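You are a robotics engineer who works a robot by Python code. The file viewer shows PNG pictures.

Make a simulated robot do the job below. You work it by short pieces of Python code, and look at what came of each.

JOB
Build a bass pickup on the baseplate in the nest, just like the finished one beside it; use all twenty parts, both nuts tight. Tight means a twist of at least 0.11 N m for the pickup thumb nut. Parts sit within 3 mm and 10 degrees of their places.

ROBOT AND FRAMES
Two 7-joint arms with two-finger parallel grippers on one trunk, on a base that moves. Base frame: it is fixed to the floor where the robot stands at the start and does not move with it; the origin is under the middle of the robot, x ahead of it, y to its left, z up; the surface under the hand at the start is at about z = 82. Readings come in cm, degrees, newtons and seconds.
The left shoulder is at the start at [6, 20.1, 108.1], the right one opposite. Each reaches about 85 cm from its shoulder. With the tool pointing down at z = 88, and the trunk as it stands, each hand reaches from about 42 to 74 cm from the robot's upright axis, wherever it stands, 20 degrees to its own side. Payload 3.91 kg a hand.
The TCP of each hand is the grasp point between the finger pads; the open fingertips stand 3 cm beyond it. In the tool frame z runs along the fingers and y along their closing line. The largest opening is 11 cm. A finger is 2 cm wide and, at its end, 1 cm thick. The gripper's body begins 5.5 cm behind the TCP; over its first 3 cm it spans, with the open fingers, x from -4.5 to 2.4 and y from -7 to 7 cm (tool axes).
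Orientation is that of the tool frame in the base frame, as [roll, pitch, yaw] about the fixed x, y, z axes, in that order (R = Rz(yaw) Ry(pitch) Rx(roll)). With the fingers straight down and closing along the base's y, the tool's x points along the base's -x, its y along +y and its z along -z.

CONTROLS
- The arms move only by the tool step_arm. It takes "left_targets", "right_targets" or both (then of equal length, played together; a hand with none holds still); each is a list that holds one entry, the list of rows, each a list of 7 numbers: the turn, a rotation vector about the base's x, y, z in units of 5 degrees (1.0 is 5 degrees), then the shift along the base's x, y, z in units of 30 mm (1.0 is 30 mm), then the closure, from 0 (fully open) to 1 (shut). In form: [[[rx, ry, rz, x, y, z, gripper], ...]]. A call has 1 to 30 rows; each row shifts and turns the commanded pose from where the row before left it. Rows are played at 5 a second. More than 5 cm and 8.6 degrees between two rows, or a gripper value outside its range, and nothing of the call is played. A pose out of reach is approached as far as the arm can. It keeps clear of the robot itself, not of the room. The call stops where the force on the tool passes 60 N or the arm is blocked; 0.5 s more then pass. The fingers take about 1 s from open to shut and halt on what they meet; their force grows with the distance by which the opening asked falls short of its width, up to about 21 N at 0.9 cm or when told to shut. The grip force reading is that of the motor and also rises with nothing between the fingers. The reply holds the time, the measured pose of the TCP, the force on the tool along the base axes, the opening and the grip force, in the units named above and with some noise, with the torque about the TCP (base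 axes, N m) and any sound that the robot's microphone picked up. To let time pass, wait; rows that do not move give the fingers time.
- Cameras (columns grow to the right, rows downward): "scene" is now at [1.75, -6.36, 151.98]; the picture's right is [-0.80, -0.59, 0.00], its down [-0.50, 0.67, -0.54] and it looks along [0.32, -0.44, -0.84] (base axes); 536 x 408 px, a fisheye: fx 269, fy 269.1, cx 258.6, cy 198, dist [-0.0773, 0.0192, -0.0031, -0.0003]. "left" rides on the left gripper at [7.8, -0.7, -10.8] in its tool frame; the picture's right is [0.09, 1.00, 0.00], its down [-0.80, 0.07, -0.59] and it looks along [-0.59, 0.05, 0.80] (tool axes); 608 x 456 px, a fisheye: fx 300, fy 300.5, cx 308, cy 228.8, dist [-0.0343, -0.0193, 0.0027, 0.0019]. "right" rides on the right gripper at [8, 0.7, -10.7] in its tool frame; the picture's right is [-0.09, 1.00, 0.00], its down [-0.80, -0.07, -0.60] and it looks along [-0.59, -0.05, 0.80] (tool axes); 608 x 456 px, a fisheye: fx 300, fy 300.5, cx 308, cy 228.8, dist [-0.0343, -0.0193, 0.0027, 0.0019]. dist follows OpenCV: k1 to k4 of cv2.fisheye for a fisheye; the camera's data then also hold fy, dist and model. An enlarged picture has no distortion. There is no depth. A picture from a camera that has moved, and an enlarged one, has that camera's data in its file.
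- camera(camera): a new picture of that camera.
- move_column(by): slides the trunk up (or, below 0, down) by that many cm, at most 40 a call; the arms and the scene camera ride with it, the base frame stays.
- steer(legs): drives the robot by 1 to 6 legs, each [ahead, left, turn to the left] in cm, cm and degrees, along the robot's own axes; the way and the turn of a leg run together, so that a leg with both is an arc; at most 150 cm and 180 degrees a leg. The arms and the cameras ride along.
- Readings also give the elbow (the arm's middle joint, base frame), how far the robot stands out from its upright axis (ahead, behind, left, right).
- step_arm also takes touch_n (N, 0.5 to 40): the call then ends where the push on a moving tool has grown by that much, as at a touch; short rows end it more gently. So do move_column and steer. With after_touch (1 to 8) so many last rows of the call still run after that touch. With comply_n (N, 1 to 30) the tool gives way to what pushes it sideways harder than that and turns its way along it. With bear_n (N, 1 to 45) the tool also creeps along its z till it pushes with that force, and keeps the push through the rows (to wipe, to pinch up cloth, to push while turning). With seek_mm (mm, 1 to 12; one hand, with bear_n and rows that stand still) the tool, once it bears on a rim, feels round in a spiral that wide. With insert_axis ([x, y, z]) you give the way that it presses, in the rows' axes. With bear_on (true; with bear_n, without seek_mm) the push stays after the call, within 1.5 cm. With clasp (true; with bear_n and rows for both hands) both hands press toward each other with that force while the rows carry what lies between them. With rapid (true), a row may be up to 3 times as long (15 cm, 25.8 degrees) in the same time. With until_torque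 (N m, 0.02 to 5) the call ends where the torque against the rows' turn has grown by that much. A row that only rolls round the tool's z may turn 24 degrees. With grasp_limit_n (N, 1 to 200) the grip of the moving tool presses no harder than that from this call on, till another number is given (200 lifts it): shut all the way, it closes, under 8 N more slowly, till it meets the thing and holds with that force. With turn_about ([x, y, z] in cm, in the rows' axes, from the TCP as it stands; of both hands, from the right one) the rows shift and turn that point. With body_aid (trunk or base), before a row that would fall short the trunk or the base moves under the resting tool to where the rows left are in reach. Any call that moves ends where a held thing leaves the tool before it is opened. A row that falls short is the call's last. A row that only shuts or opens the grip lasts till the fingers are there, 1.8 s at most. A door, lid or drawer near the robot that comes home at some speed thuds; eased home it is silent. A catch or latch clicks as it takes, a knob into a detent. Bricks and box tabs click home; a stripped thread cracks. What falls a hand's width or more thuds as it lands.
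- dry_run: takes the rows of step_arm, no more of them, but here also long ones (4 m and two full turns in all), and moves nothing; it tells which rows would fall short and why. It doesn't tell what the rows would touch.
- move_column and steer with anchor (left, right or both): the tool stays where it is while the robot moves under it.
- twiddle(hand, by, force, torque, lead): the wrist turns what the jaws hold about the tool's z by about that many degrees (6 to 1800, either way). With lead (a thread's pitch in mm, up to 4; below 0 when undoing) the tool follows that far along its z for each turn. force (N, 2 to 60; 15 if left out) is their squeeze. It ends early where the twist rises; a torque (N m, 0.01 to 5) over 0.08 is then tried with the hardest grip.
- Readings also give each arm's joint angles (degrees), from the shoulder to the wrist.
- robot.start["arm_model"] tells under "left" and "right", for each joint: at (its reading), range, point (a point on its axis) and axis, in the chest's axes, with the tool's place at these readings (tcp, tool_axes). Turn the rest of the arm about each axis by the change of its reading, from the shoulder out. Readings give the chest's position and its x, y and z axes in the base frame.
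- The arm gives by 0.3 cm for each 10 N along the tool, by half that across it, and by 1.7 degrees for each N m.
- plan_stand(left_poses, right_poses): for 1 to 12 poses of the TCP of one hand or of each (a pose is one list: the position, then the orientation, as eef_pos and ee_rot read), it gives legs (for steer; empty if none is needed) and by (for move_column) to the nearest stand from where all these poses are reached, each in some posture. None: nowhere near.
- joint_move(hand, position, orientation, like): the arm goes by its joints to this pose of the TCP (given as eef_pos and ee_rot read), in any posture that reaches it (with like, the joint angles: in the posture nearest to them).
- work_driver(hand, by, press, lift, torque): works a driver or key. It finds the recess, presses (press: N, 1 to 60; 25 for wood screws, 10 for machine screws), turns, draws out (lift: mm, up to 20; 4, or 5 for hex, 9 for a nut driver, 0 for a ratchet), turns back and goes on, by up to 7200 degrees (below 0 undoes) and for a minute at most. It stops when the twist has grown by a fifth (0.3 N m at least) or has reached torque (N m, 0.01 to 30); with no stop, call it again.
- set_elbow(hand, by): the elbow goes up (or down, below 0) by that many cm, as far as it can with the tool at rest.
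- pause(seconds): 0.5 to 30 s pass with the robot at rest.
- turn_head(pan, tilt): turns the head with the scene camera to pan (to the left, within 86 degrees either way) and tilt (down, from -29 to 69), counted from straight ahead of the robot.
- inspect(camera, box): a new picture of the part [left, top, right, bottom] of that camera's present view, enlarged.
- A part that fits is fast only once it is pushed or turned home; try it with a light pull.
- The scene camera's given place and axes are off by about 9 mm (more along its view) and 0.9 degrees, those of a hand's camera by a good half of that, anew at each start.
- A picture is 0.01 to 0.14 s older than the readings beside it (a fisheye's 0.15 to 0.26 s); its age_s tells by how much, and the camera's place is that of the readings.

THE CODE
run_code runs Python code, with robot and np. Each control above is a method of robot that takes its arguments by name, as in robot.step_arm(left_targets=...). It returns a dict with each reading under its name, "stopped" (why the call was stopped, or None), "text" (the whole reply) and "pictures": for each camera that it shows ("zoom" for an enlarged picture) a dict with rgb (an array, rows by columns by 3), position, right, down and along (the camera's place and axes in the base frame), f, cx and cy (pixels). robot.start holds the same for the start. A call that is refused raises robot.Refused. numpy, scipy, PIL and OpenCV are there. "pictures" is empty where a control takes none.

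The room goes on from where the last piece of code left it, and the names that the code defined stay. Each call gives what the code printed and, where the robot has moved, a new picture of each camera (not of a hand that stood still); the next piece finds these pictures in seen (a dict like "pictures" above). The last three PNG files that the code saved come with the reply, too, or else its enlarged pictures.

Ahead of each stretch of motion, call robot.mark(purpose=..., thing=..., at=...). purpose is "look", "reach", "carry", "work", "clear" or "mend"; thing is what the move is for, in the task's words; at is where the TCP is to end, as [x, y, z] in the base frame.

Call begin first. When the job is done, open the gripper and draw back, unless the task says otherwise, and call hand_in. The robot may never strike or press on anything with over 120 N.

Request:
begin()

```text
The code runs in /workdir/runs/start0.
time: 0.0
left_eef_pos: [37.35, -5.4, 114.16]
left_ee_rot: [180.0, -0.1, 180.0]
left_contact_force: [-0.8, 0.1, 0.2]
left_ft_torque: [0.01, -0.02, 0.01]
left_opening: 11.01
left_grip_force: 0.2
left_joint angles: [-48.6, 30.4, -2.9, 84.0, -12.5, 80.5, 49.6]
left_elbow: [17.14, 18.08, 139.95]
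right_eef_pos: [30.63, -44.73, 109.22]
right_ee_rot: [179.9, -0.1, -180.0]
right_contact_force: [-0.6, -0.9, -0.1]
right_ft_torque: [0.0, 0.01, -0.03]
right_opening: 11.01
right_grip_force: 0.1
right_joint angles: [29.9, -2.8, -2.3, 102.1, -18.0, 70.6, -27.7]
right_elbow: [4.78, -30.92, 140.19]
trunk travel left (down, up): [-52.5, 6.5]
robot x, y, heading: [-0.07, -0.08, 0.3]
stands out: [42.7, 28.7, 29.8, 51.7]
chest position: [0.22, -0.06, 108.14]
chest axes: [[1.0, 0.0, -0.0012], [0.0, 1.0, 0.0011], [0.0012, -0.0011, 1.0]]
head pan, tilt: [-53.6, 56.9]
at 0 s; pictures: scene, right, left
```

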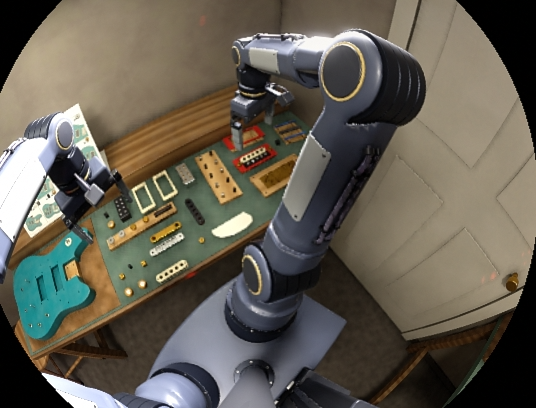

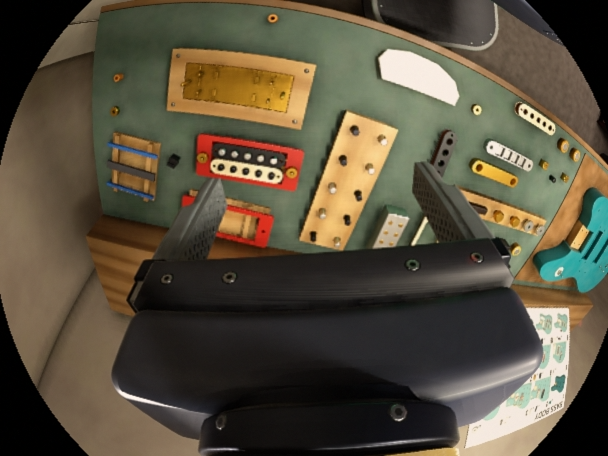

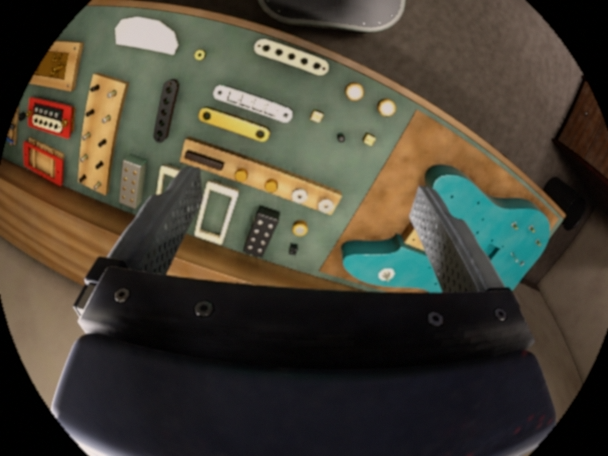

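```python
import numpy as np, cv2
from PIL import Image
print(robot.start.keys())
for k,v in robot.start['pictures'].items():
    print(k,{a:b for a,b in v.items() if a!='rgb'})
print(robot.start['arm_model'])
r1=robot.inspect(camera='right',box=[90,0,330,180])
print(r1['text'])
r2=robot.inspect(camera='right',box=[160,110,330,260])
r3=robot.inspect(camera='right',box=[280,90,450,260])
print({a:b for a,b in r1['pictures']['zoom'].items() if a!='rgb'}, r1['pictures']['zoom']['rgb'].shape)
```

```text
dict_keys(['stopped', 'text', 'time', 'left_eef_pos', 'left_ee_rot', 'left_contact_force', 'left_ft_torque', 'left_opening', 'left_grip_force', 'left_joint angles', 'left_elbow', 'right_eef_pos', 'right_ee_rot', 'right_contact_force', 'right_ft_torque', 'right_opening', 'right_grip_force', 'right_joint angles', 'right_elbow', 'trunk travel left (down, up)', 'robot x, y, heading', 'stands out', 'chest position', 'chest axes', 'head pan, tilt', 'pictures', 'arm_model'])
scene {'position': array([  1.75,  -6.36, 151.98]), 'right': array([-8.046e-01, -5.938e-01,  3.000e-04]), 'down': array([-0.4982,  0.6748, -0.5444]), 'along': array([ 0.3231, -0.4382, -0.8388]), 'f': 269.0, 'cx': 258.6, 'cy': 198.0, 'fy': 269.1, 'dist': array([-0.0773,  0.0192, -0.0031, -0.0003]), 'model': 'fisheye', 'age_s': 0.164}
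right {'position': array([ 22.69, -44.2 , 119.88]), 'right': array([8.800e-02, 9.961e-01, 9.000e-04]), 'down': array([ 0.8023, -0.0715,  0.5926]), 'along': array([ 0.5904, -0.0514, -0.8055]), 'f': 300.0, 'cx': 308.0, 'cy': 228.8, 'fy': 300.5, 'dist': array([-0.0343, -0.0193,  0.0027,  0.0019]), 'model': 'fisheye', 'age_s': 0.23}
left {'position': array([ 29.64,  -6.27, 124.98]), 'right': array([-8.760e-02,  9.961e-01,  4.000e-04]), 'down': array([0.8015, 0.0702, 0.594 ]), 'along': array([ 0.5916,  0.0523, -0.8045]), 'f': 300.0, 'cx': 308.0, 'cy': 228.8, 'fy': 300.5, 'dist': array([-0.0343, -0.0193,  0.0027,  0.0019]), 'model': 'fisheye', 'age_s': 0.167}
{'left': {'at': [-48.64, 30.38, -2.92, 84.04, -12.5, 80.49, 49.61], 'range': [[-129.0, 129.0], [-84.0, 118.0], [-147.0, 147.0], [2.0, 152.0], [-164.0, 164.0], [-115.0, 115.0], [-172.0, 172.0]], 'point': [[5.89, 14.72, -15.1], [5.87, 20.26, 0.01], [9.25, 19.65, 9.55], [17.13, 18.23, 31.81], [23.52, 10.73, 30.18], [37.08, -5.21, 26.7], [37.09, -5.22, 19.7]], 'axis': [[-0.0011, 0.3439, 0.939], [0.7508, 0.6205, -0.2264], [-0.3332, 0.0598, -0.941], [0.7207, 0.6596, -0.2133], [-0.6393, 0.7514, 0.1637], [0.7617, 0.648, 0.0003], [-0.0012, 0.001, 1.0]], 'slides': [False, False, False, False, False, False, False], 'tcp': [37.1, -5.23, 6.2], 'tool_axes': [[-1.0, 0.0, -0.0012], [0.0, 1.0, -0.001], [0.0012, -0.001, -1.0]]}, 'right': {'at': [29.92, -2.83, -2.29, 102.14, -18.02, 70.59, -27.71], 'range': [[-129.0, 129.0], [-84.0, 118.0], [-147.0, 147.0], [2.0, 152.0], [-164.0, 164.0], [-115.0, 115.0], [-172.0, 172.0]], 'point': [[5.89, -14.52, -15.07], [5.87, -20.03, 0.05], [5.43, -23.25, 9.65], [4.39, -30.79, 32.06], [12.73, -35.17, 28.76], [30.46, -44.48, 21.74], [30.47, -44.48, 14.74]], 'axis': [[0.0011, 0.3419, -0.9397], [0.4984, 0.8145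, 0.2969], [-0.0439, -0.3184, 0.947], [0.5327, 0.7944, 0.2918], [0.8355, -0.4387, -0.3308], [0.4649, 0.8854, -0.0001], [0.0013, -0.0008, -1.0]], 'slides': [False, False, False, False, False, False, False], 'tcp': [30.48, -44.49, 1.24], 'tool_axes': [[-1.0, 0.0, -0.0013], [0.0, 1.0, -0.0008], [0.0013, -0.0008, -1.0]]}}
0.90 times; it has an f, cx and cy of its own
{'position': array([ 22.69, -44.2 , 119.88]), 'right': array([8.800e-02, 9.961e-01, 9.000e-04]), 'down': array([ 0.8023, -0.0715,  0.5926]), 'along': array([ 0.5904, -0.0514, -0.8055]), 'f': 271.3, 'cx': 581.7, 'cy': 581.7, 'age_s': 0.23} (608, 608, 3)
at 0 s; pictures: 002_zoom.png, 003_zoom.png, 004_zoom.png
```

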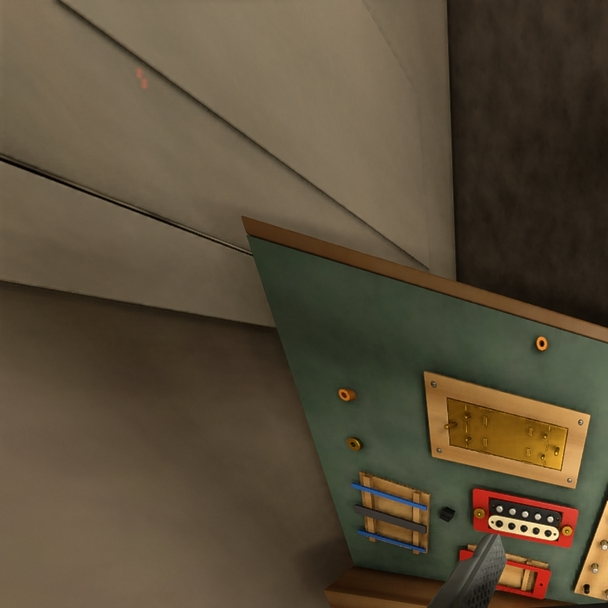

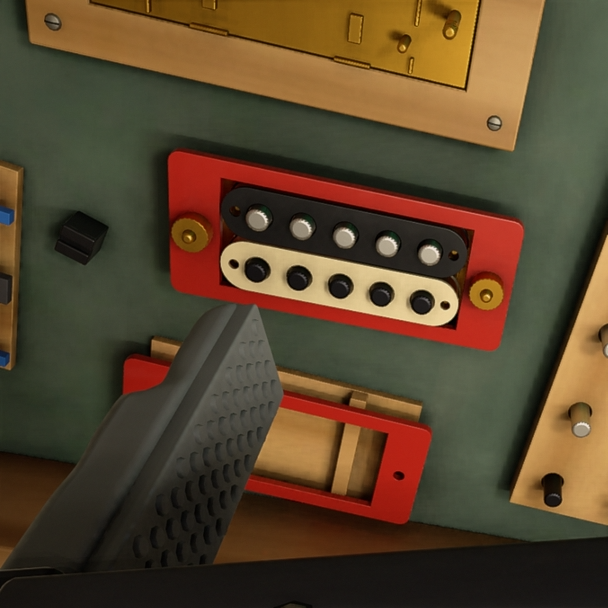

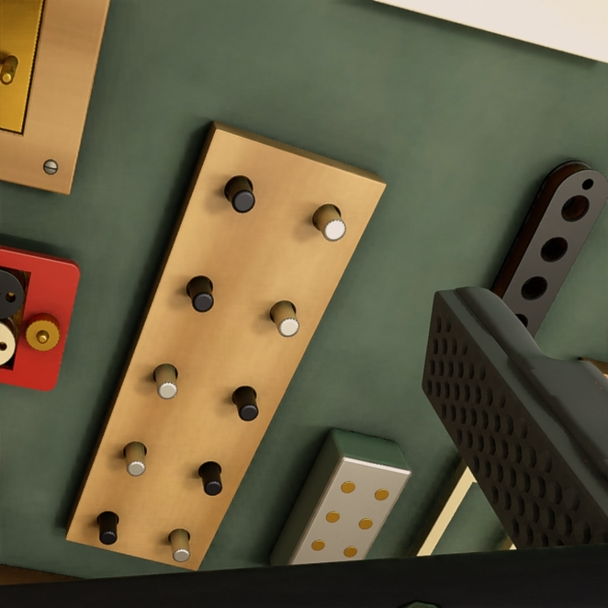

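```python
Z={}
def zoom(cam,box,name=None):
    r=robot.inspect(camera=cam,box=box)
    p=r['pictures']['zoom']
    if name: Z[name]=p
    print(name,r['text'],p['f'],p['cx'],p['cy'])
    return p
zoom('right',[160,35,325,135],'nest0')
zoom('right',[95,60,195,215],'mag0')
zoom('right',[185,120,310,200],'model0')
```

```text
nest0 2.72 times; it has an f, cx and cy of its own 817.0 552.4 797.6
mag0 2.50 times; it has an f, cx and cy of its own 749.2 860.3 644.2
model0 4.31 times; it has an f, cx and cy of its own 1293.2 598.9 630.6
at 0 s; pictures: 005_zoom.png, 006_zoom.png, 007_zoom.png
```

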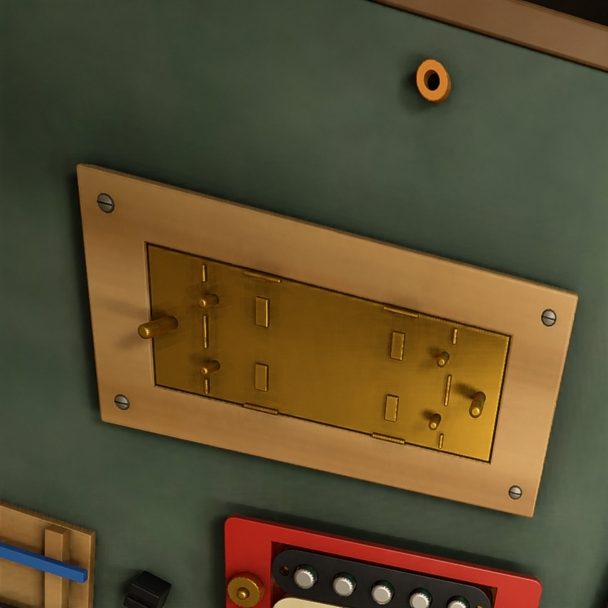

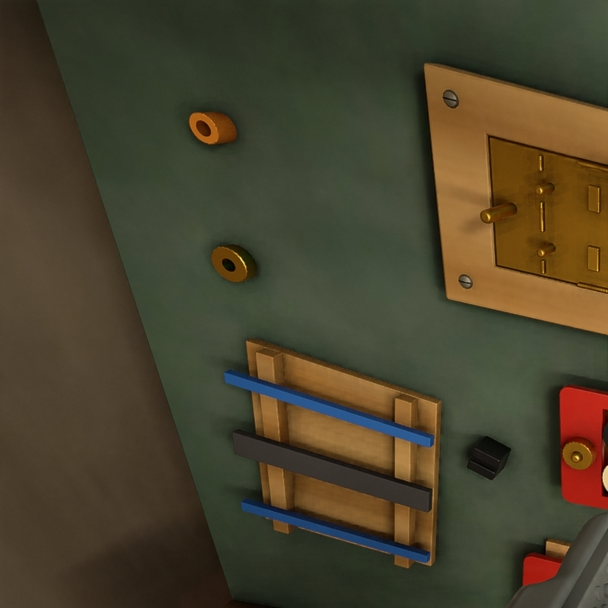

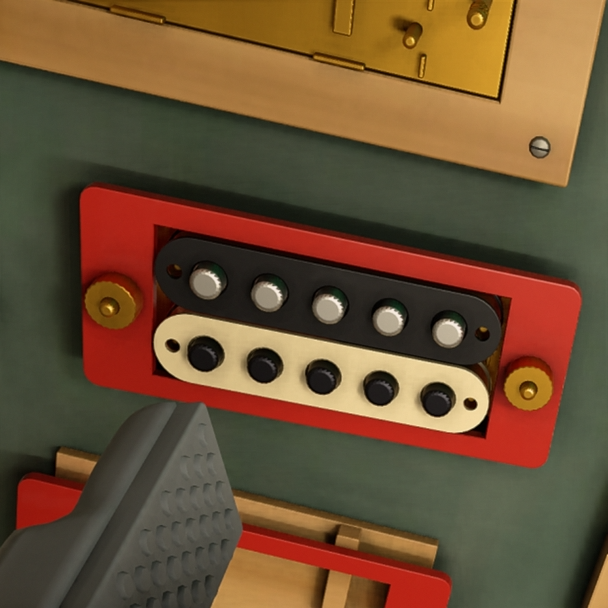

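```python
zoom('scene',[190,105,315,230],'s1')
zoom('scene',[100,160,240,300],'s2')
zoom('left',[140,20,420,270],'l1')
```

```text
s1 3.98 times; it has an f, cx and cy of its own 1069.3 295.4 402.2
s2 2.94 times; it has an f, cx and cy of its own 789.7 590.9 144.1
l1 1.51 times; it has an f, cx and cy of its own 452.6 381.4 505.0
at 0 s; pictures: 008_zoom.png, 009_zoom.png, 010_zoom.png
```

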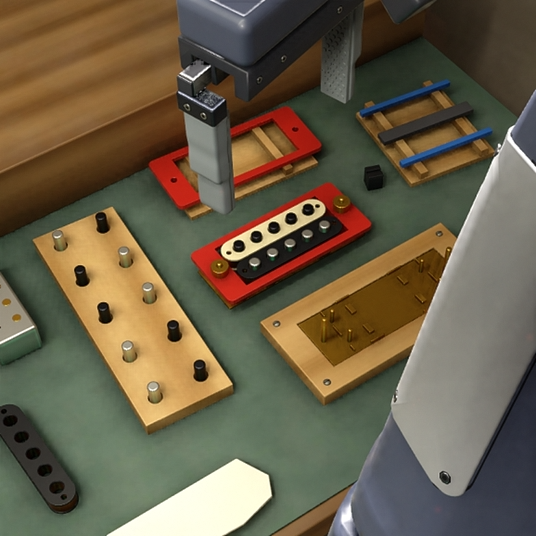

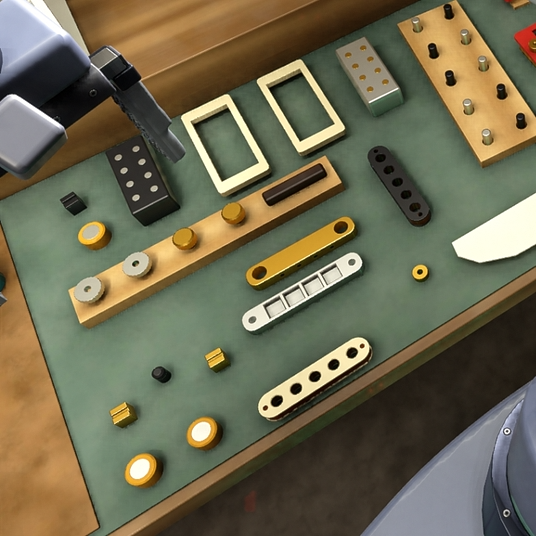

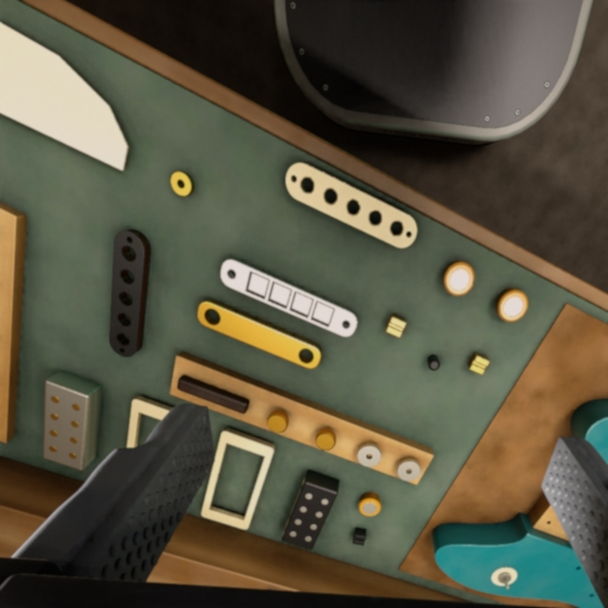

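```python
zoom('right',[175,52,240,112],'nestL')
zoom('right',[240,60,305,120],'nestR')
zoom('right',[100,130,165,205],'mag1')
```

```text
nestL 6.12 times; it has an f, cx and cy of its own 1835.2 1049.3 1380.6
nestR 7.38 times; it has an f, cx and cy of its own 2215.1 608.3 1451.3
mag1 5.23 times; it has an f, cx and cy of its own 1570.2 1429.5 711.1
at 0 s; pictures: 011_zoom.png, 012_zoom.png, 013_zoom.png
```

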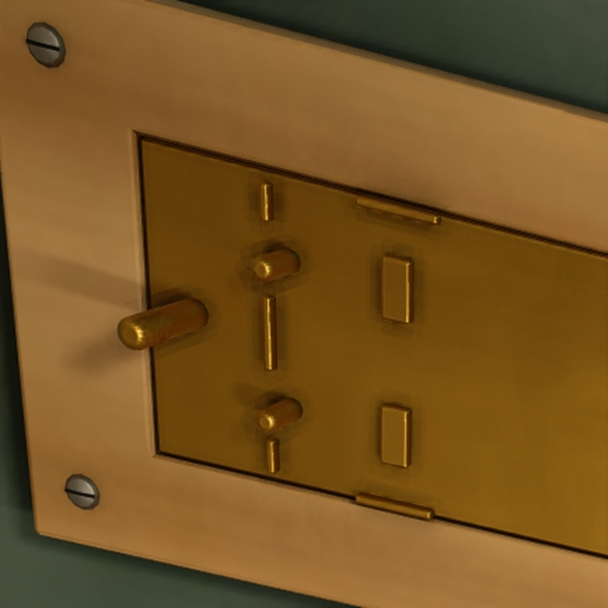

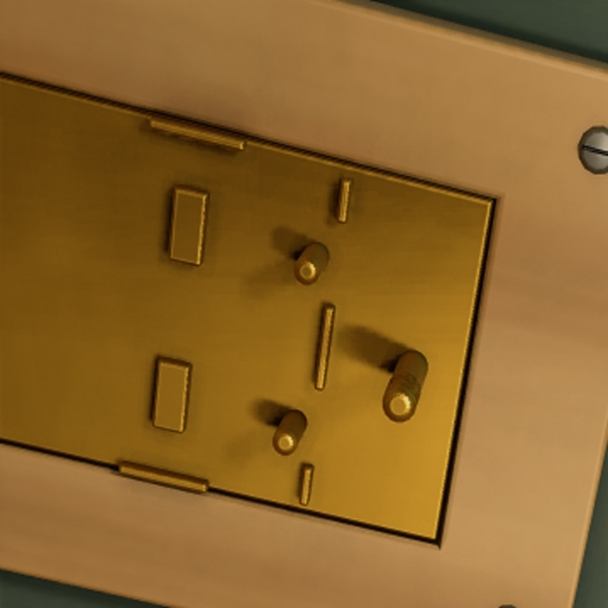

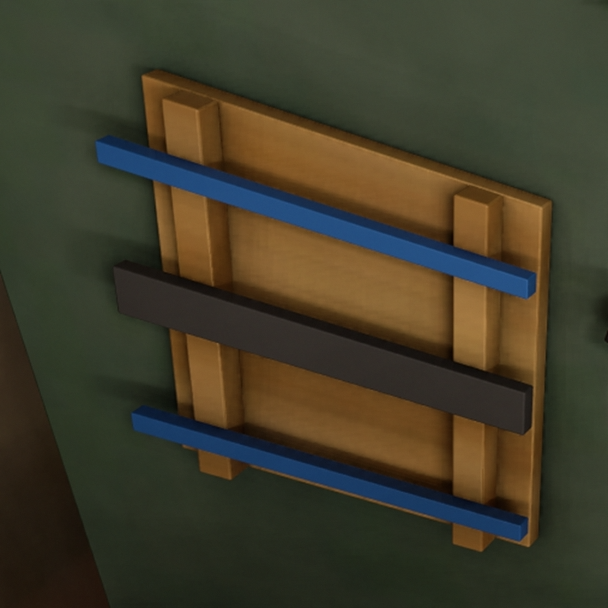

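```python
zoom('scene',[228,135,283,185],'smodel')
zoom('right',[192,130,252,190],'modelL')
zoom('right',[250,135,310,195],'modelR')
```

```text
smodel 7.43 times; it has an f, cx and cy of its own 1999.5 291.8 557.2
modelL 7.56 times; it has an f, cx and cy of its own 2268.1 1005.9 866.6
modelR 7.56 times; it has an f, cx and cy of its own 2268.1 526.8 804.8
at 0 s; pictures: 014_zoom.png, 015_zoom.png, 016_zoom.png
```

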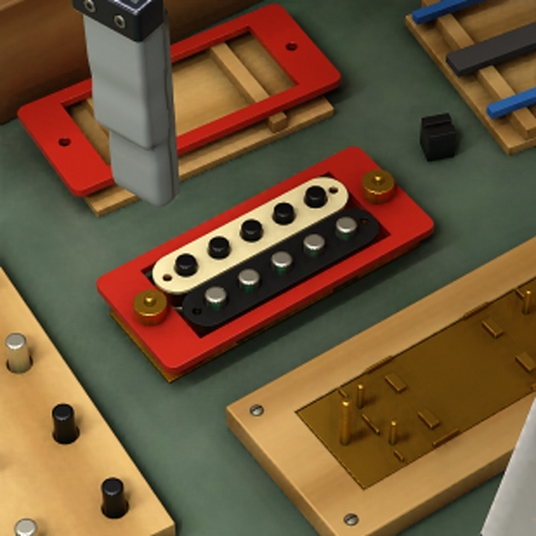

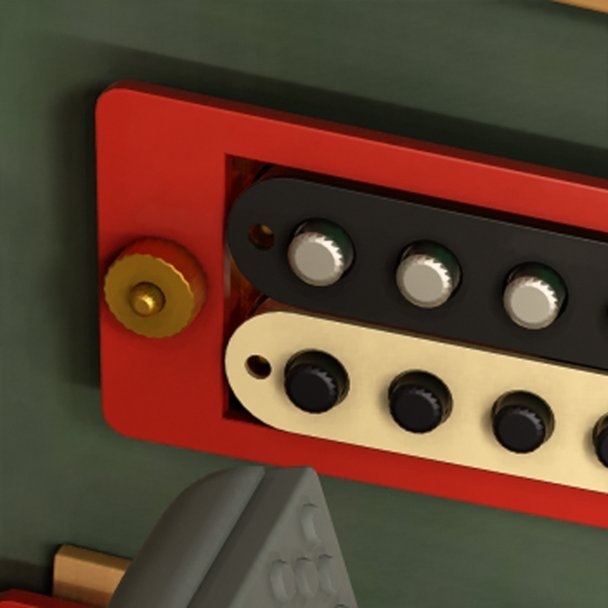

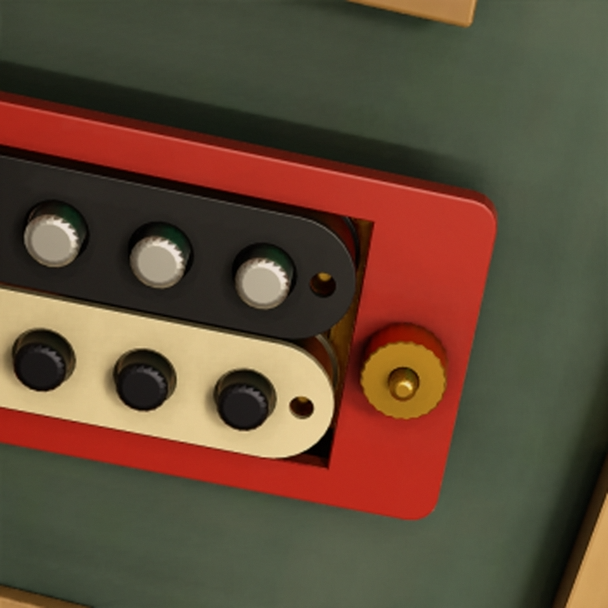

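```python
zoom('right',[460,300,575,450],'poster')
zoom('scene',[150,245,200,295],'scream')
zoom('scene',[175,192,230,250],'sblack')
```

```text
poster 1.08 times; it has an f, cx and cy of its own 324.3 -87.5 -87.5
scream 7.43 times; it has an f, cx and cy of its own 1999.5 953.2 -323.9
sblack 7.43 times; it has an f, cx and cy of its own 1999.5 703.4 86.7
at 0 s; pictures: 017_zoom.png, 018_zoom.png, 019_zoom.png
```

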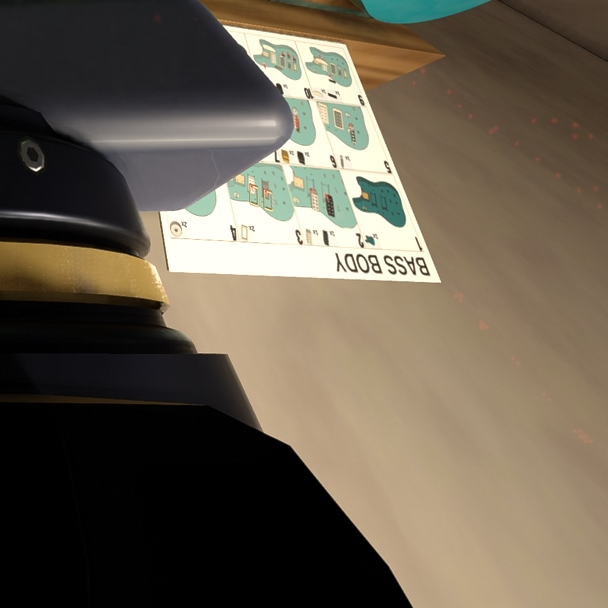

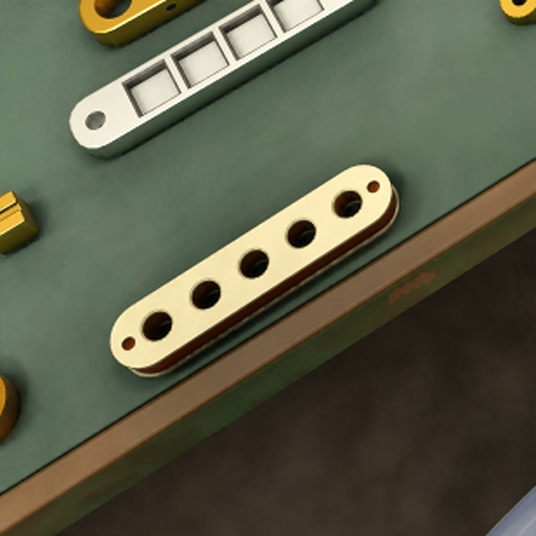

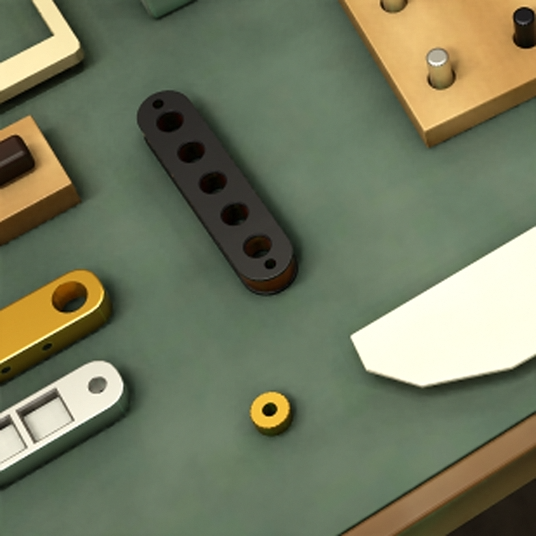

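```python
from scipy.spatial.transform import Rotation as Rot
from scipy.optimize import least_squares
np.set_printoptions(precision=2,suppress=True,linewidth=160)
def camR(p): return np.array([p['right'],p['down'],p['along']]).T
def raycam(p,uv):
    uv=np.atleast_2d(np.array(uv,float))
    fy=p.get('fy',p['f'])
    x=(uv[:,0]-p['cx'])/p['f']; y=(uv[:,1]-p['cy'])/fy
    if p.get('model')=='fisheye':
        k=p['dist']; td=np.hypot(x,y); t=td.copy()
        for i in range(30):
            t2=t*t; f=t*(1+k[0]*t2+k[1]*t2**2+k[2]*t2**3+k[3]*t2**4)-td
            df=1+3*k[0]*t2+5*k[1]*t2**2+7*k[2]*t2**3+9*k[3]*t2**4
            t=t-f/df
        s=np.sin(t)/np.maximum(td,1e-9)
        return np.c_[x*s,y*s,np.cos(t)]
    d=np.c_[x,y,np.ones_like(x)]
    return d/np.linalg.norm(d,axis=1,keepdims=True)
def ray(p,uv): return raycam(p,uv)@camR(p).T
def proj(p,X):
    X=np.atleast_2d(np.array(X,float)); c=(X-p['position'])@camR(p)
    fy=p.get('fy',p['f'])
    if p.get('model')=='fisheye':
        k=p['dist']; r=np.hypot(c[:,0],c[:,1]); t=np.arctan2(r,c[:,2]); t2=t*t
        td=t*(1+k[0]*t2+k[1]*t2**2+k[2]*t2**3+k[3]*t2**4); s=td/np.maximum(r,1e-9)
        return np.c_[p['cx']+p['f']*c[:,0]*s,p['cy']+fy*c[:,1]*s]
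    return np.c_[p['cx']+p['f']*c[:,0]/c[:,2],p['cy']+fy*c[:,1]/c[:,2]]
def onz(p,uv,z):
    d=ray(p,uv); t=(z-p['position'][2])/d[:,2]
    return np.squeeze(p['position']+d*t[:,None])
def tri(*obs):
    A=np.zeros((3,3)); b=np.zeros(3)
    for p,uv in obs:
        d=ray(p,uv)[0]; M=np.eye(3)-np.outer(d,d); A+=M; b+=M@p['position']
    X=np.linalg.solve(A,b)
    e=[np.linalg.norm(np.cross(X-p['position'],ray(p,uv)[0])) for p,uv in obs]
    return X,np.array(e)
print('screw BR',tri((Z['model0'],(540,147)),(Z['smodel'],(256,410))))
print('screw TR',tri((Z['nest0'],(549,317)),(Z['smodel'],(351,519))))
print('model nut R',tri((Z['modelR'],(402,384)),(Z['smodel'],(149,301))))
print('model nut L',tri((Z['modelL'],(145,299)),(Z['smodel'],(379,181))))
print('model hole',tri((Z['modelL'],(258,367)),(Z['smodel'],(333,190))))
print('model hole',tri((Z['modelR'],(301,407)),(Z['smodel'],(167,278))))
print('stud R top',tri((Z['nestR'],(400,403)),(Z['smodel'],(346,402))))
print('stud R base',tri((Z['nestR'],(409,368)),(Z['smodel'],(346,440))))
print('nut',tri((Z['l1'],(181,184)),(Z['sblack'],(270,410)),(robot.start['pictures']['right'],(477,110))))
print('cream',tri((Z['l1'],(294,179)),(Z['scream'],(373,187))),tri((Z['l1'],(409,234)),(Z['scream'],(128,344))))
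print('black',onz(Z['sblack'],[(158,104),(270,264)],83.3))
print('nest screws',onz(Z['nest0'],[(105,202),(549,317),(515,492),(122,402)],83))
print('sleeves',onz(Z['nest0'],[(432,80)],83.3),onz(Z['mag0'],[(203,128)],83.3),'nut',onz(Z['mag0'],[(229,264)],82.7))
print('mag rack',onz(Z['mag1'],[(97,150),(530,287),(115,290),(528,413),(133,420),(524,530)],84))
print('ring',onz(Z['smodel'],[(65,143),(291,47)],84))
```

```text
screw BR (array([ 32.78, -46.47,  84.96]), array([0.36, 0.36]))
screw TR (array([ 26.54, -44.49,  84.78]), array([0.28, 0.28]))
model nut R (array([ 39.25, -47.56,  86.2 ]), array([0.45, 0.45]))
model nut L (array([ 34.93, -58.07,  87.61]), array([0.19, 0.19]))
model hole (array([ 36.51, -56.96,  86.92]), array([0.27, 0.27]))
model hole (array([ 39.72, -49.34,  85.73]), array([0.43, 0.43]))
stud R top (array([ 28.96, -47.4 ,  87.6 ]), array([0.27, 0.27]))
stud R base (array([ 28.98, -47.49,  84.92]), array([0.24, 0.24]))
nut (array([ 31.93, -21.28,  83.24]), array([0.19, 0.69, 0.53]))
cream (array([ 30.66, -12.48,  86.03]), array([0.19, 0.19])) (array([33.16, -4.1 , 86.42]), array([0.19, 0.19]))
black [[ 45.57 -28.37  83.3 ]
 [ 36.85 -25.69  83.3 ]]
nest screws [[ 21.42 -60.43  83.  ]
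 [ 26.46 -44.63  83.  ]
 [ 32.97 -46.72  83.  ]
 [ 27.94 -62.47  83.  ]]
sleeves [ 19.18 -47.93  83.3 ] [ 21.5  -70.58  83.3 ] nut [ 26.35 -72.9   82.7 ]
mag rack [[ 30.76 -74.9   84.  ]
 [ 34.7  -66.58  84.  ]
 [ 33.9  -76.4   84.  ]
 [ 37.83 -68.02  84.  ]
 [ 37.14 -77.91  84.  ]
 [ 41.04 -69.54  84.  ]]
ring [[ 50.21 -54.17  84.  ]
 [ 45.51 -65.62  84.  ]]
at 0 s; pictures: none, as the robot has not moved
```

```python
zoom('right',[150,165,250,265],'fingL')
zoom('right',[395,145,500,250],'fingR')
zoom('scene',[222,95,282,155],'sfing')
def tool2base(pos,rot,pt): return np.array(pos)+Rot.from_euler('xyz',rot,degrees=True).apply(pt)
s=robot.start
for sy in(-1,1):
    P=[tool2base(s['right_eef_pos'],s['right_ee_rot'],[sx,sy*5.5,3]) for sx in(-1,1)]
    print(proj(Z['fingL' if sy<0 else 'fingR'],P), proj(Z['sfing'],P))
for nm,pos in dict(mag=[36,-72,86],nest=[27,-53,87],cream=[32,-8.3,86],black=[41,-27,86],nut=[32,-21,86],ring=[48,-60,87],sl1=[19,-48,86],sl2=[21.5,-70.6,86],nut2=[26,-73,86],rack=[46,-41,87]).items():
    out=[]
    for yaw in(-25,65,155,245):
        r=robot.plan_stand(right_poses=[pos+[180,0,yaw]])
        out.append((yaw,r.get('legs'),r.get('by')))
    print(nm,out)
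print(r['text'])
```

```text
fingL 5.00 times; it has an f, cx and cy of its own 1499.3 901.9 383.9
fingR 4.10 times; it has an f, cx and cy of its own 1230.9 -369.6 464.9
sfing 7.43 times; it has an f, cx and cy of its own 1999.5 320.9 840.3
[[429.69 338.5 ]
 [376.31 179.14]] [[380.23 258.72]
 [429.11 282.9 ]]
[[ 70.76 366.71]
 [ 91.29 225.89]] [[175.63 451.06]
 [226.18 479.16]]
mag [(-25, [[0.0, -15.0, 0.0]], 0.0), (65, [[0.0, -15.0, 0.0]], 0.0), (155, [[0.0, -15.0, 0.0]], 0.0), (245, [[0.0, -15.0, 0.0]], 0.0)]
nest [(-25, [], 0.0), (65, [], 0.0), (155, [], 0.0), (245, [], 0.0)]
cream [(-25, [], 0.0), (65, [], 0.0), (155, [], 0.0), (245, [], 0.0)]
black [(-25, [], 0.0), (65, [], 0.0), (155, [], 0.0), (245, [], 0.0)]
nut [(-25, [], 0.0), (65, [], 0.0), (155, [], 0.0), (245, [], 0.0)]
ring [(-25, [[0.0, -15.0, 0.0]], 0.0), (65, [[0.0, -15.0, 0.0]], 0.0), (155, [[0.0, -15.0, 0.0]], 0.0), (245, [[0.0, -15.0, 0.0]], 0.0)]
sl1 [(-25, [], 0.0), (65, [], 0.0), (155, [], 0.0), (245, [], 0.0)]
sl2 [(-25, [[0.0, -7.5, 0.0]], 0.0), (65, [[0.0, -7.5, 0.0]], 0.0), (155, [[0.0, -7.5, 0.0]], 0.0), (245, [[0.0, -7.5, 0.0]], 0.0)]
nut2 [(-25, [[0.0, -7.5, 0.0]], 0.0), (65, [[0.0, -7.5, 0.0]], 0.0), (155, [[0.0, -7.5, 0.0]], 0.0), (245, [[0.0, -7.5, 0.0]], 0.0)]
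rack [(-25, [], 0.0), (65, [], 0.0), (155, [], 0.0), (245, [], 0.0)]
legs: []
by: 0.0
at 0 s; pictures: scene, 020_zoom.png, 021_zoom.png, 022_zoom.png
```

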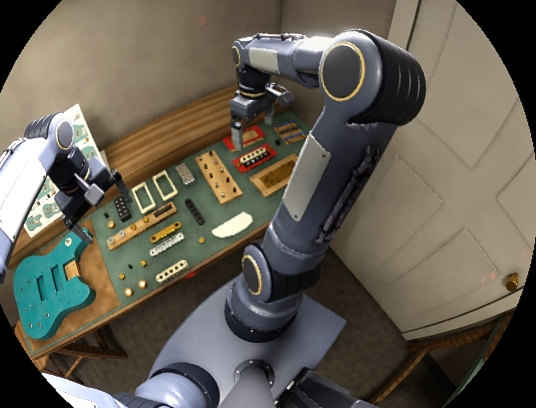

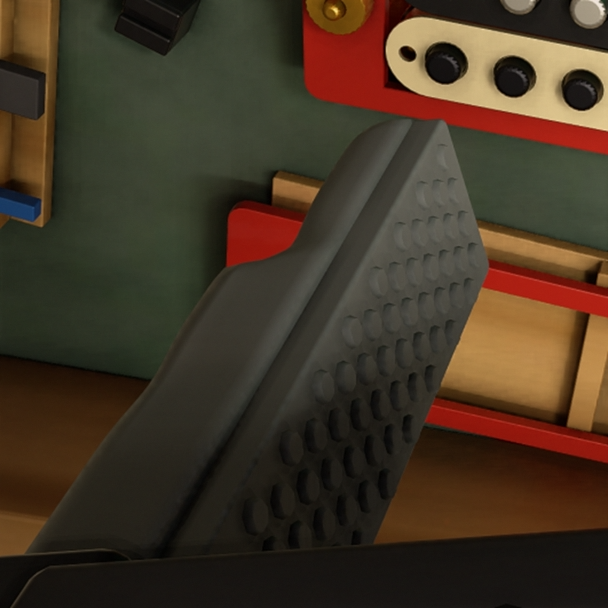

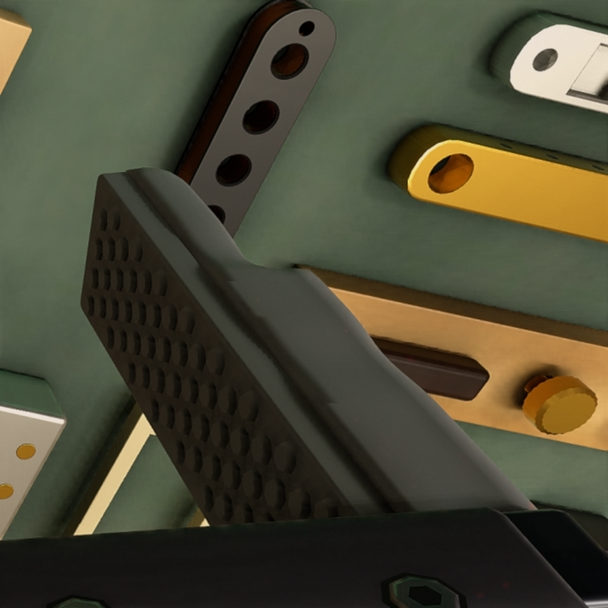

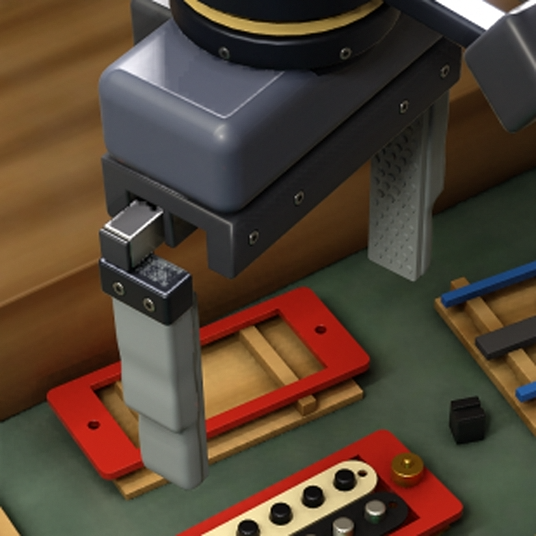

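```python
def TR(r,h='right'): return np.array(r[h+'_eef_pos'],float),Rot.from_euler('xyz',r[h+'_ee_rot'],degrees=True).as_matrix()
p0,R0=TR(s)
pr=s['pictures']['right']
c_nom=R0.T@(pr['position']-p0); Rc_nom=R0.T@camR(pr)
print(c_nom,Rc_nom)
fobs=[('fingL',(488,272),[-1,-1]),('fingL',(445,121),[1,-1]),('fingR',(80,309),[-1,1]),('fingR',(99,174),[1,1])]
def res(x):
    out=[]
    Rc=Rot.from_rotvec(x[3:6]).as_matrix()@Rc_nom
    for n,uv,(sx,sy) in fobs:
        P=np.array([sx*x[6],sy*5.5,3]); c=Rc.T@(P-c_nom-x[:3]); p=Z[n]
        out+=[(p['cx']+p['f']*c[0]/c[2]-uv[0])/2,(p['cy']+p['f']*c[1]/c[2]-uv[1])/2]
    return np.r_[out,x[:3]/0.5,x[3:6]/0.008,(x[6]-1)/0.1]
o=least_squares(res,[0,0,0,0,0,0,1]); print(o.x[:3],np.degrees(o.x[3:6]),o.x[6],o.fun)
r=robot.dry_run(right_targets=[[[0,0,-5,1.8,-9,-7.7,0]]]); print(r['text'])
print(proj(Z['sfing'],[tool2base(s['right_eef_pos'],s['right_ee_rot'],[1,5.5,3])]))
```

```text
[  7.96   0.55 -10.65] [[-0.09 -0.8  -0.59]
 [ 1.   -0.07 -0.05]
 [ 0.   -0.59  0.8 ]]
[-0.09 -0.42 -1.15] [-0.1  -0.08  0.31] 0.9735535256009064 [ 0.68 -0.03 -0.8  -0.21  0.12 -0.14  0.04  0.49 -0.18 -0.83 -2.3  -0.22 -0.17  0.68 -0.26]
every row is in reach
[[226.18 479.16]]
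at 0 s; pictures: scene
```

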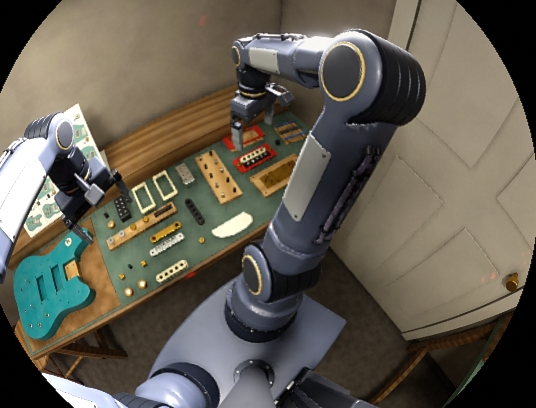

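```python
zp=r1['pictures']['zoom']
print('door bottom',onz(zp,[(449,20),(456,270)],0))
print('table right edge',onz(zp,[(245,222),(352,567)],82))
print('table front edge',onz(zp,[(245,222),(605,328)],82))
print('mat back',onz(zp,[(352,567),(450,585)],82))
sc=s['pictures']['scene']
print('door bottom scene',onz(sc,[(335,268),(404,335)],0))
for i in range(4):
    r=robot.camera(camera='right'); p=r['pictures']['right']
    print([k for k in r.keys()] if i==0 else '', r.get('right_eef_pos'),r.get('right_ee_rot'),p['position'],p['right'].tolist(),p['along'].tolist())
zoom('scene',[80,60,330,250],'sback')
zoom('right',[80,190,200,330],'rback')
```

```text
door bottom [[-42.99 -67.23   0.  ]
 [ -7.32 -78.93   0.  ]]
table right edge [[  8.83 -72.58  82.  ]
 [ 44.04 -84.45  82.  ]]
table front edge [[  8.83 -72.58  82.  ]
 [ 18.45 -41.39  82.  ]]
mat back [[ 44.04 -84.45  82.  ]
 [ 49.13 -69.61  82.  ]]
door bottom scene [[ -7.25 -72.53   0.  ]
 [-71.83 -57.96   0.  ]]
['stopped', 'text', 'taken', 'pictures'] None None [ 22.69 -44.2  119.88] [0.088, 0.9961, 0.0009] [0.5904, -0.0514, -0.8055]
 None None [ 22.69 -44.2  119.88] [0.088, 0.9961, 0.0009] [0.5904, -0.0514, -0.8055]
 None None [ 22.69 -44.2  119.88] [0.088, 0.9961, 0.0009] [0.5904, -0.0514, -0.8055]
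 None None [ 22.69 -44.2  119.88] [0.088, 0.9961, 0.0009] [0.5904, -0.0514, -0.8055]
sback 1.57 times; it has an f, cx and cy of its own 421.2 405.6 373.3
rback 2.96 times; it has an f, cx and cy of its own 889.3 945.7 169.8
at 0 s; pictures: 070_zoom.png, 071_zoom.png
```

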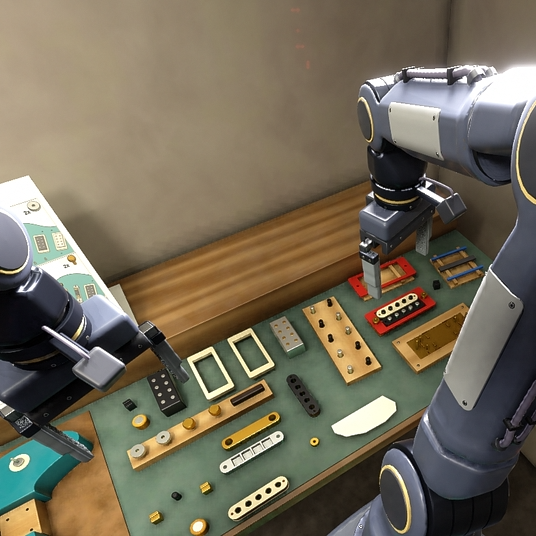

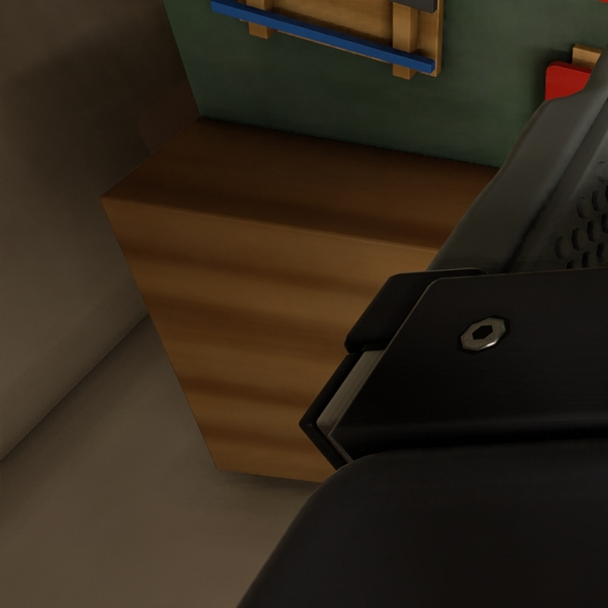

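```python
def corr(p,dc,dr=np.zeros(3),Rt=R0):
    q=dict(p); q['position']=p['position']+Rt@np.array(dc)
    R=Rot.from_rotvec(Rt@dr).as_matrix()@camR(p); q['right'],q['down'],q['along']=R.T
    return q
def rectify(p,c,z,ang,w,h,ppc=60,grid=1.0,name=None):
    a=np.radians(ang); e1=np.array([np.cos(a),np.sin(a),0]); e2=np.array([np.sin(a),-np.cos(a),0])
    W,H=int(w*ppc),int(h*ppc)
    I,J=np.meshgrid((np.arange(W)-W/2)/ppc,(np.arange(H)-H/2)/ppc)
    X=np.array([c[0],c[1],z])+I.reshape(-1,1)*e1+J.reshape(-1,1)*e2
    uv=proj(p,X).astype(np.float32)
    im=cv2.remap(np.ascontiguousarray(p['rgb']),uv[:,0].reshape(H,W),uv[:,1].reshape(H,W),cv2.INTER_CUBIC)
    if grid:
        ov=im.copy()
        for k in np.arange(-20,21)*grid:
            cv2.line(ov,(int(W/2+k*ppc),0),(int(W/2+k*ppc),H),(255,255,255) if k else (0,255,255),1)
            cv2.line(ov,(0,int(H/2+k*ppc)),(W,int(H/2+k*ppc)),(255,255,255) if k else (0,255,255),1)
        im=cv2.addWeighted(im,.75,ov,.25,0)
    if name: Image.fromarray(im).save(name+'.png')
    return im
dc=o.x[:3]
pn=corr(Z['nest0'],dc)
C=onz(pn,[(147,243),(511,335),(491,462),(156,385)],83); print(C,np.linalg.norm(C-np.roll(C,1,0),axis=1))
ang=np.degrees(np.arctan2(*(C[1]-C[0]+C[2]-C[3])[[1,0]])); print(ang)
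rectify(pn,C.mean(0),83,ang,15,7,70,name='a')
pm=corr(Z['model0'],dc)
H=onz(pm,[(175,271),(483,334),(471,404),(172,346)],84); print(H,np.linalg.norm(H-np.roll(H,1,0),axis=1))
ang=np.degrees(np.arctan2(*(H[1]-H[0]+H[2]-H[3])[[1,0]])); print(ang)
rectify(pm,H.mean(0),84,ang,15,7,70,name='b')
pg=corr(Z['mag1'],dc)
M=onz(pg,[(113,266),(525,394),(525,433),(117,313)],83.8); print(M,np.linalg.norm(M-np.roll(M,1,0),axis=1))
ang=np.degrees(np.arctan2(*(M[1]-M[0]+M[2]-M[3])[[1,0]])); print(ang)
rectify(pg,M.mean(0),83.8,ang,12,11,70,name='c')
print('shelf h',[ (z,onz(Z['rback'],(104,198),z)) for z in (86,88,90)],onz(Z['rback'],(200,118),82))
```

```text
[[ 22.85 -60.27  83.  ]
 [ 27.17 -46.67  83.  ]
 [ 32.   -48.13  83.  ]
 [ 27.69 -61.78  83.  ]] [ 5.07 14.27  5.05 14.31]
72.41693703745088
[[ 35.69 -58.28  84.  ]
 [ 38.45 -49.51  84.  ]
 [ 40.74 -50.21  84.  ]
 [ 38.   -59.04  84.  ]] [2.43 9.2  2.39 9.24]
72.63370659695401
[[ 33.83 -77.72  83.8 ]
 [ 37.97 -69.18  83.8 ]
 [ 39.03 -69.65  83.8 ]
 [ 34.98 -78.32  83.8 ]] [1.3  9.49 1.16 9.57]
64.55683354050628
shelf h [(86, array([ 45.6 , -87.07,  86.  ])), (88, array([ 44.25, -84.54,  88.  ])), (90, array([ 42.89, -82.01,  90.  ]))] [ 43.86 -83.96  82.  ]
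at 0 s; pictures: a.png, b.png, c.png
```

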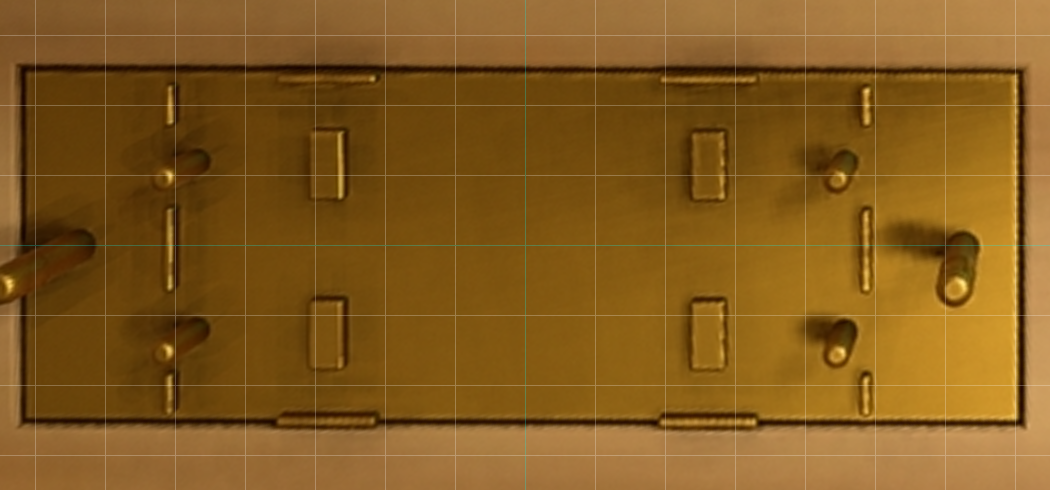

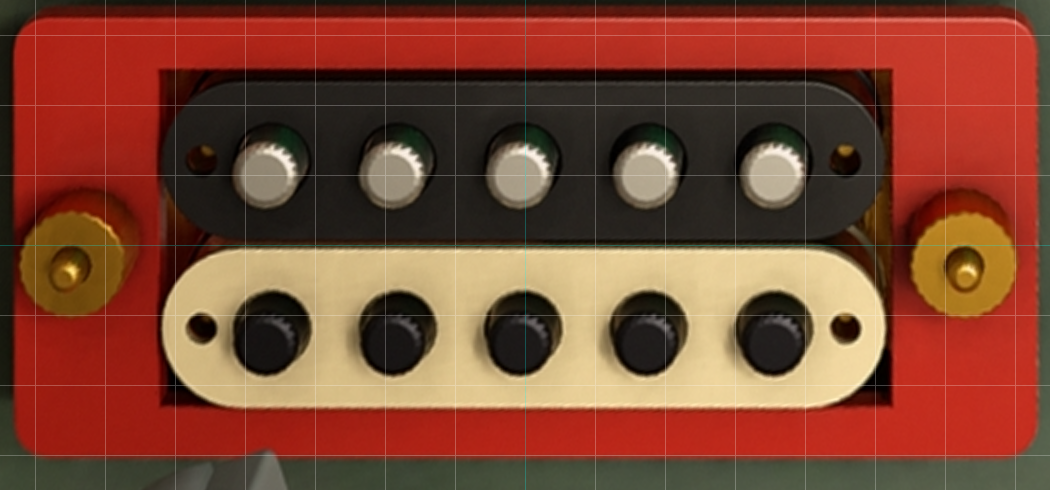

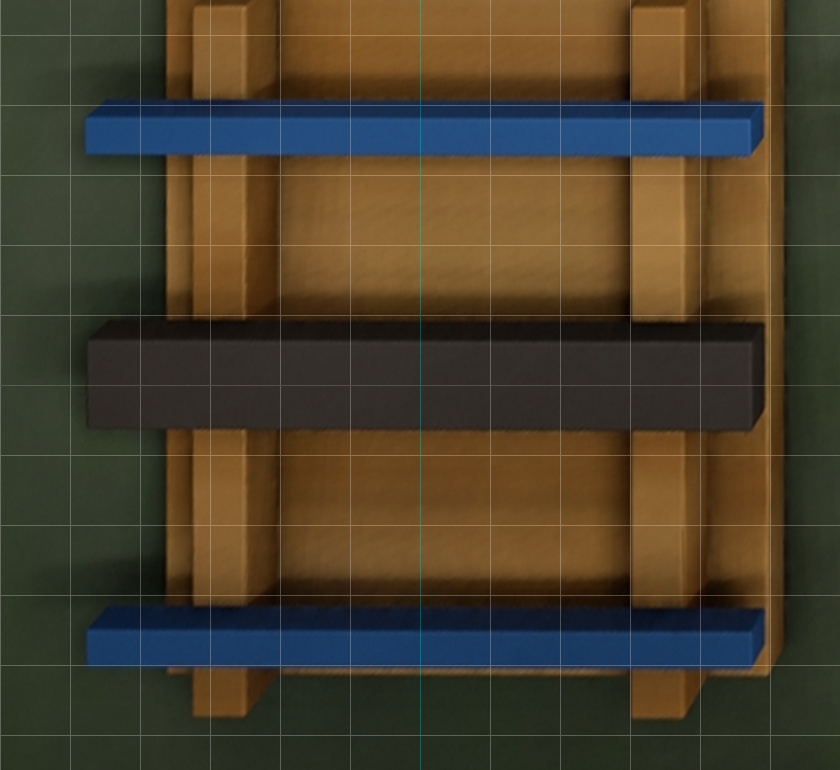

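```python
for i in range(3):
    r=robot.pause(seconds=0.5)
    p=robot.camera(camera='right')['pictures']['right']
    pp,RR=TR(r)
    print(r['right_eef_pos'],r['right_ee_rot'],r['right_opening'],r['right_contact_force'],p['position'],RR.T@(p['position']-pp),p['right'].tolist(),r['right_joint angles'],r['robot x, y, heading'],r['chest position'])
print(r['text'])
```

```text
[30.64, -44.68, 109.22] [179.9, -0.1, -180.0] 11.01 [0.0, 0.1, 0.9] [ 22.71 -44.16 119.89] [  7.95   0.54 -10.66] [0.0876, 0.9962, 0.0018] [29.9, -2.8, -2.3, 102.1, -18.0, 70.7, -27.6] [-0.07, -0.08, 0.3] [0.22, -0.06, 108.14]
[30.64, -44.69, 109.21] [179.9, -0.1, -180.0] 11.01 [-0.1, 0.0, 0.1] [ 22.71 -44.17 119.89] [  7.95   0.54 -10.67] [0.0879, 0.9961, 0.0019] [29.9, -2.8, -2.3, 102.1, -18.0, 70.7, -27.6] [-0.07, -0.08, 0.3] [0.22, -0.06, 108.14]
[30.64, -44.69, 109.21] [179.9, -0.1, -180.0] 11.01 [0.0, 0.6, -0.6] [ 22.71 -44.17 119.89] [  7.95   0.54 -10.67] [0.088, 0.9961, 0.0018] [29.9, -2.8, -2.3, 102.1, -18.0, 70.7, -27.6] [-0.07, -0.08, 0.3] [0.22, -0.06, 108.14]
time: 1.5
left_eef_pos: [37.37, -5.36, 114.19]
left_ee_rot: [180.0, -0.1, 180.0]
left_contact_force: [0.7, -0.6, 0.2]
left_mean force: [0.13, -0.34, 0.04]
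left_ft_torque: [0.0, 0.01, -0.02]
left_opening: 11.01
left_grip_force: 0.1
left_joint angles: [-48.6, 30.4, -2.9, 84.0, -12.5, 80.6, 49.6]
left_elbow: [17.14, 18.08, 139.95]
right_eef_pos: [30.64, -44.69, 109.21]
right_ee_rot: [179.9, -0.1, -180.0]
right_contact_force: [0.0, 0.6, -0.6]
right_mean force: [0.45, 0.17, 0.12]
right_ft_torque: [0.01, -0.02, 0.01]
right_opening: 11.01
right_grip_force: 0.1
right_joint angles: [29.9, -2.8, -2.3, 102.1, -18.0, 70.7, -27.6]
right_elbow: [4.78, -30.92, 140.19]
trunk travel left (down, up): [-52.5, 6.5]
robot x, y, heading: [-0.07, -0.08, 0.3]
stands out: [42.7, 28.7, 29.8, 51.7]
chest position: [0.22, -0.06, 108.14]
chest axes: [[1.0, 0.0, -0.0012], [0.0, 1.0, 0.0011], [0.0012, -0.0011, 1.0]]
head pan, tilt: [-53.6, 56.9]
at 2 s; pictures: scene
```

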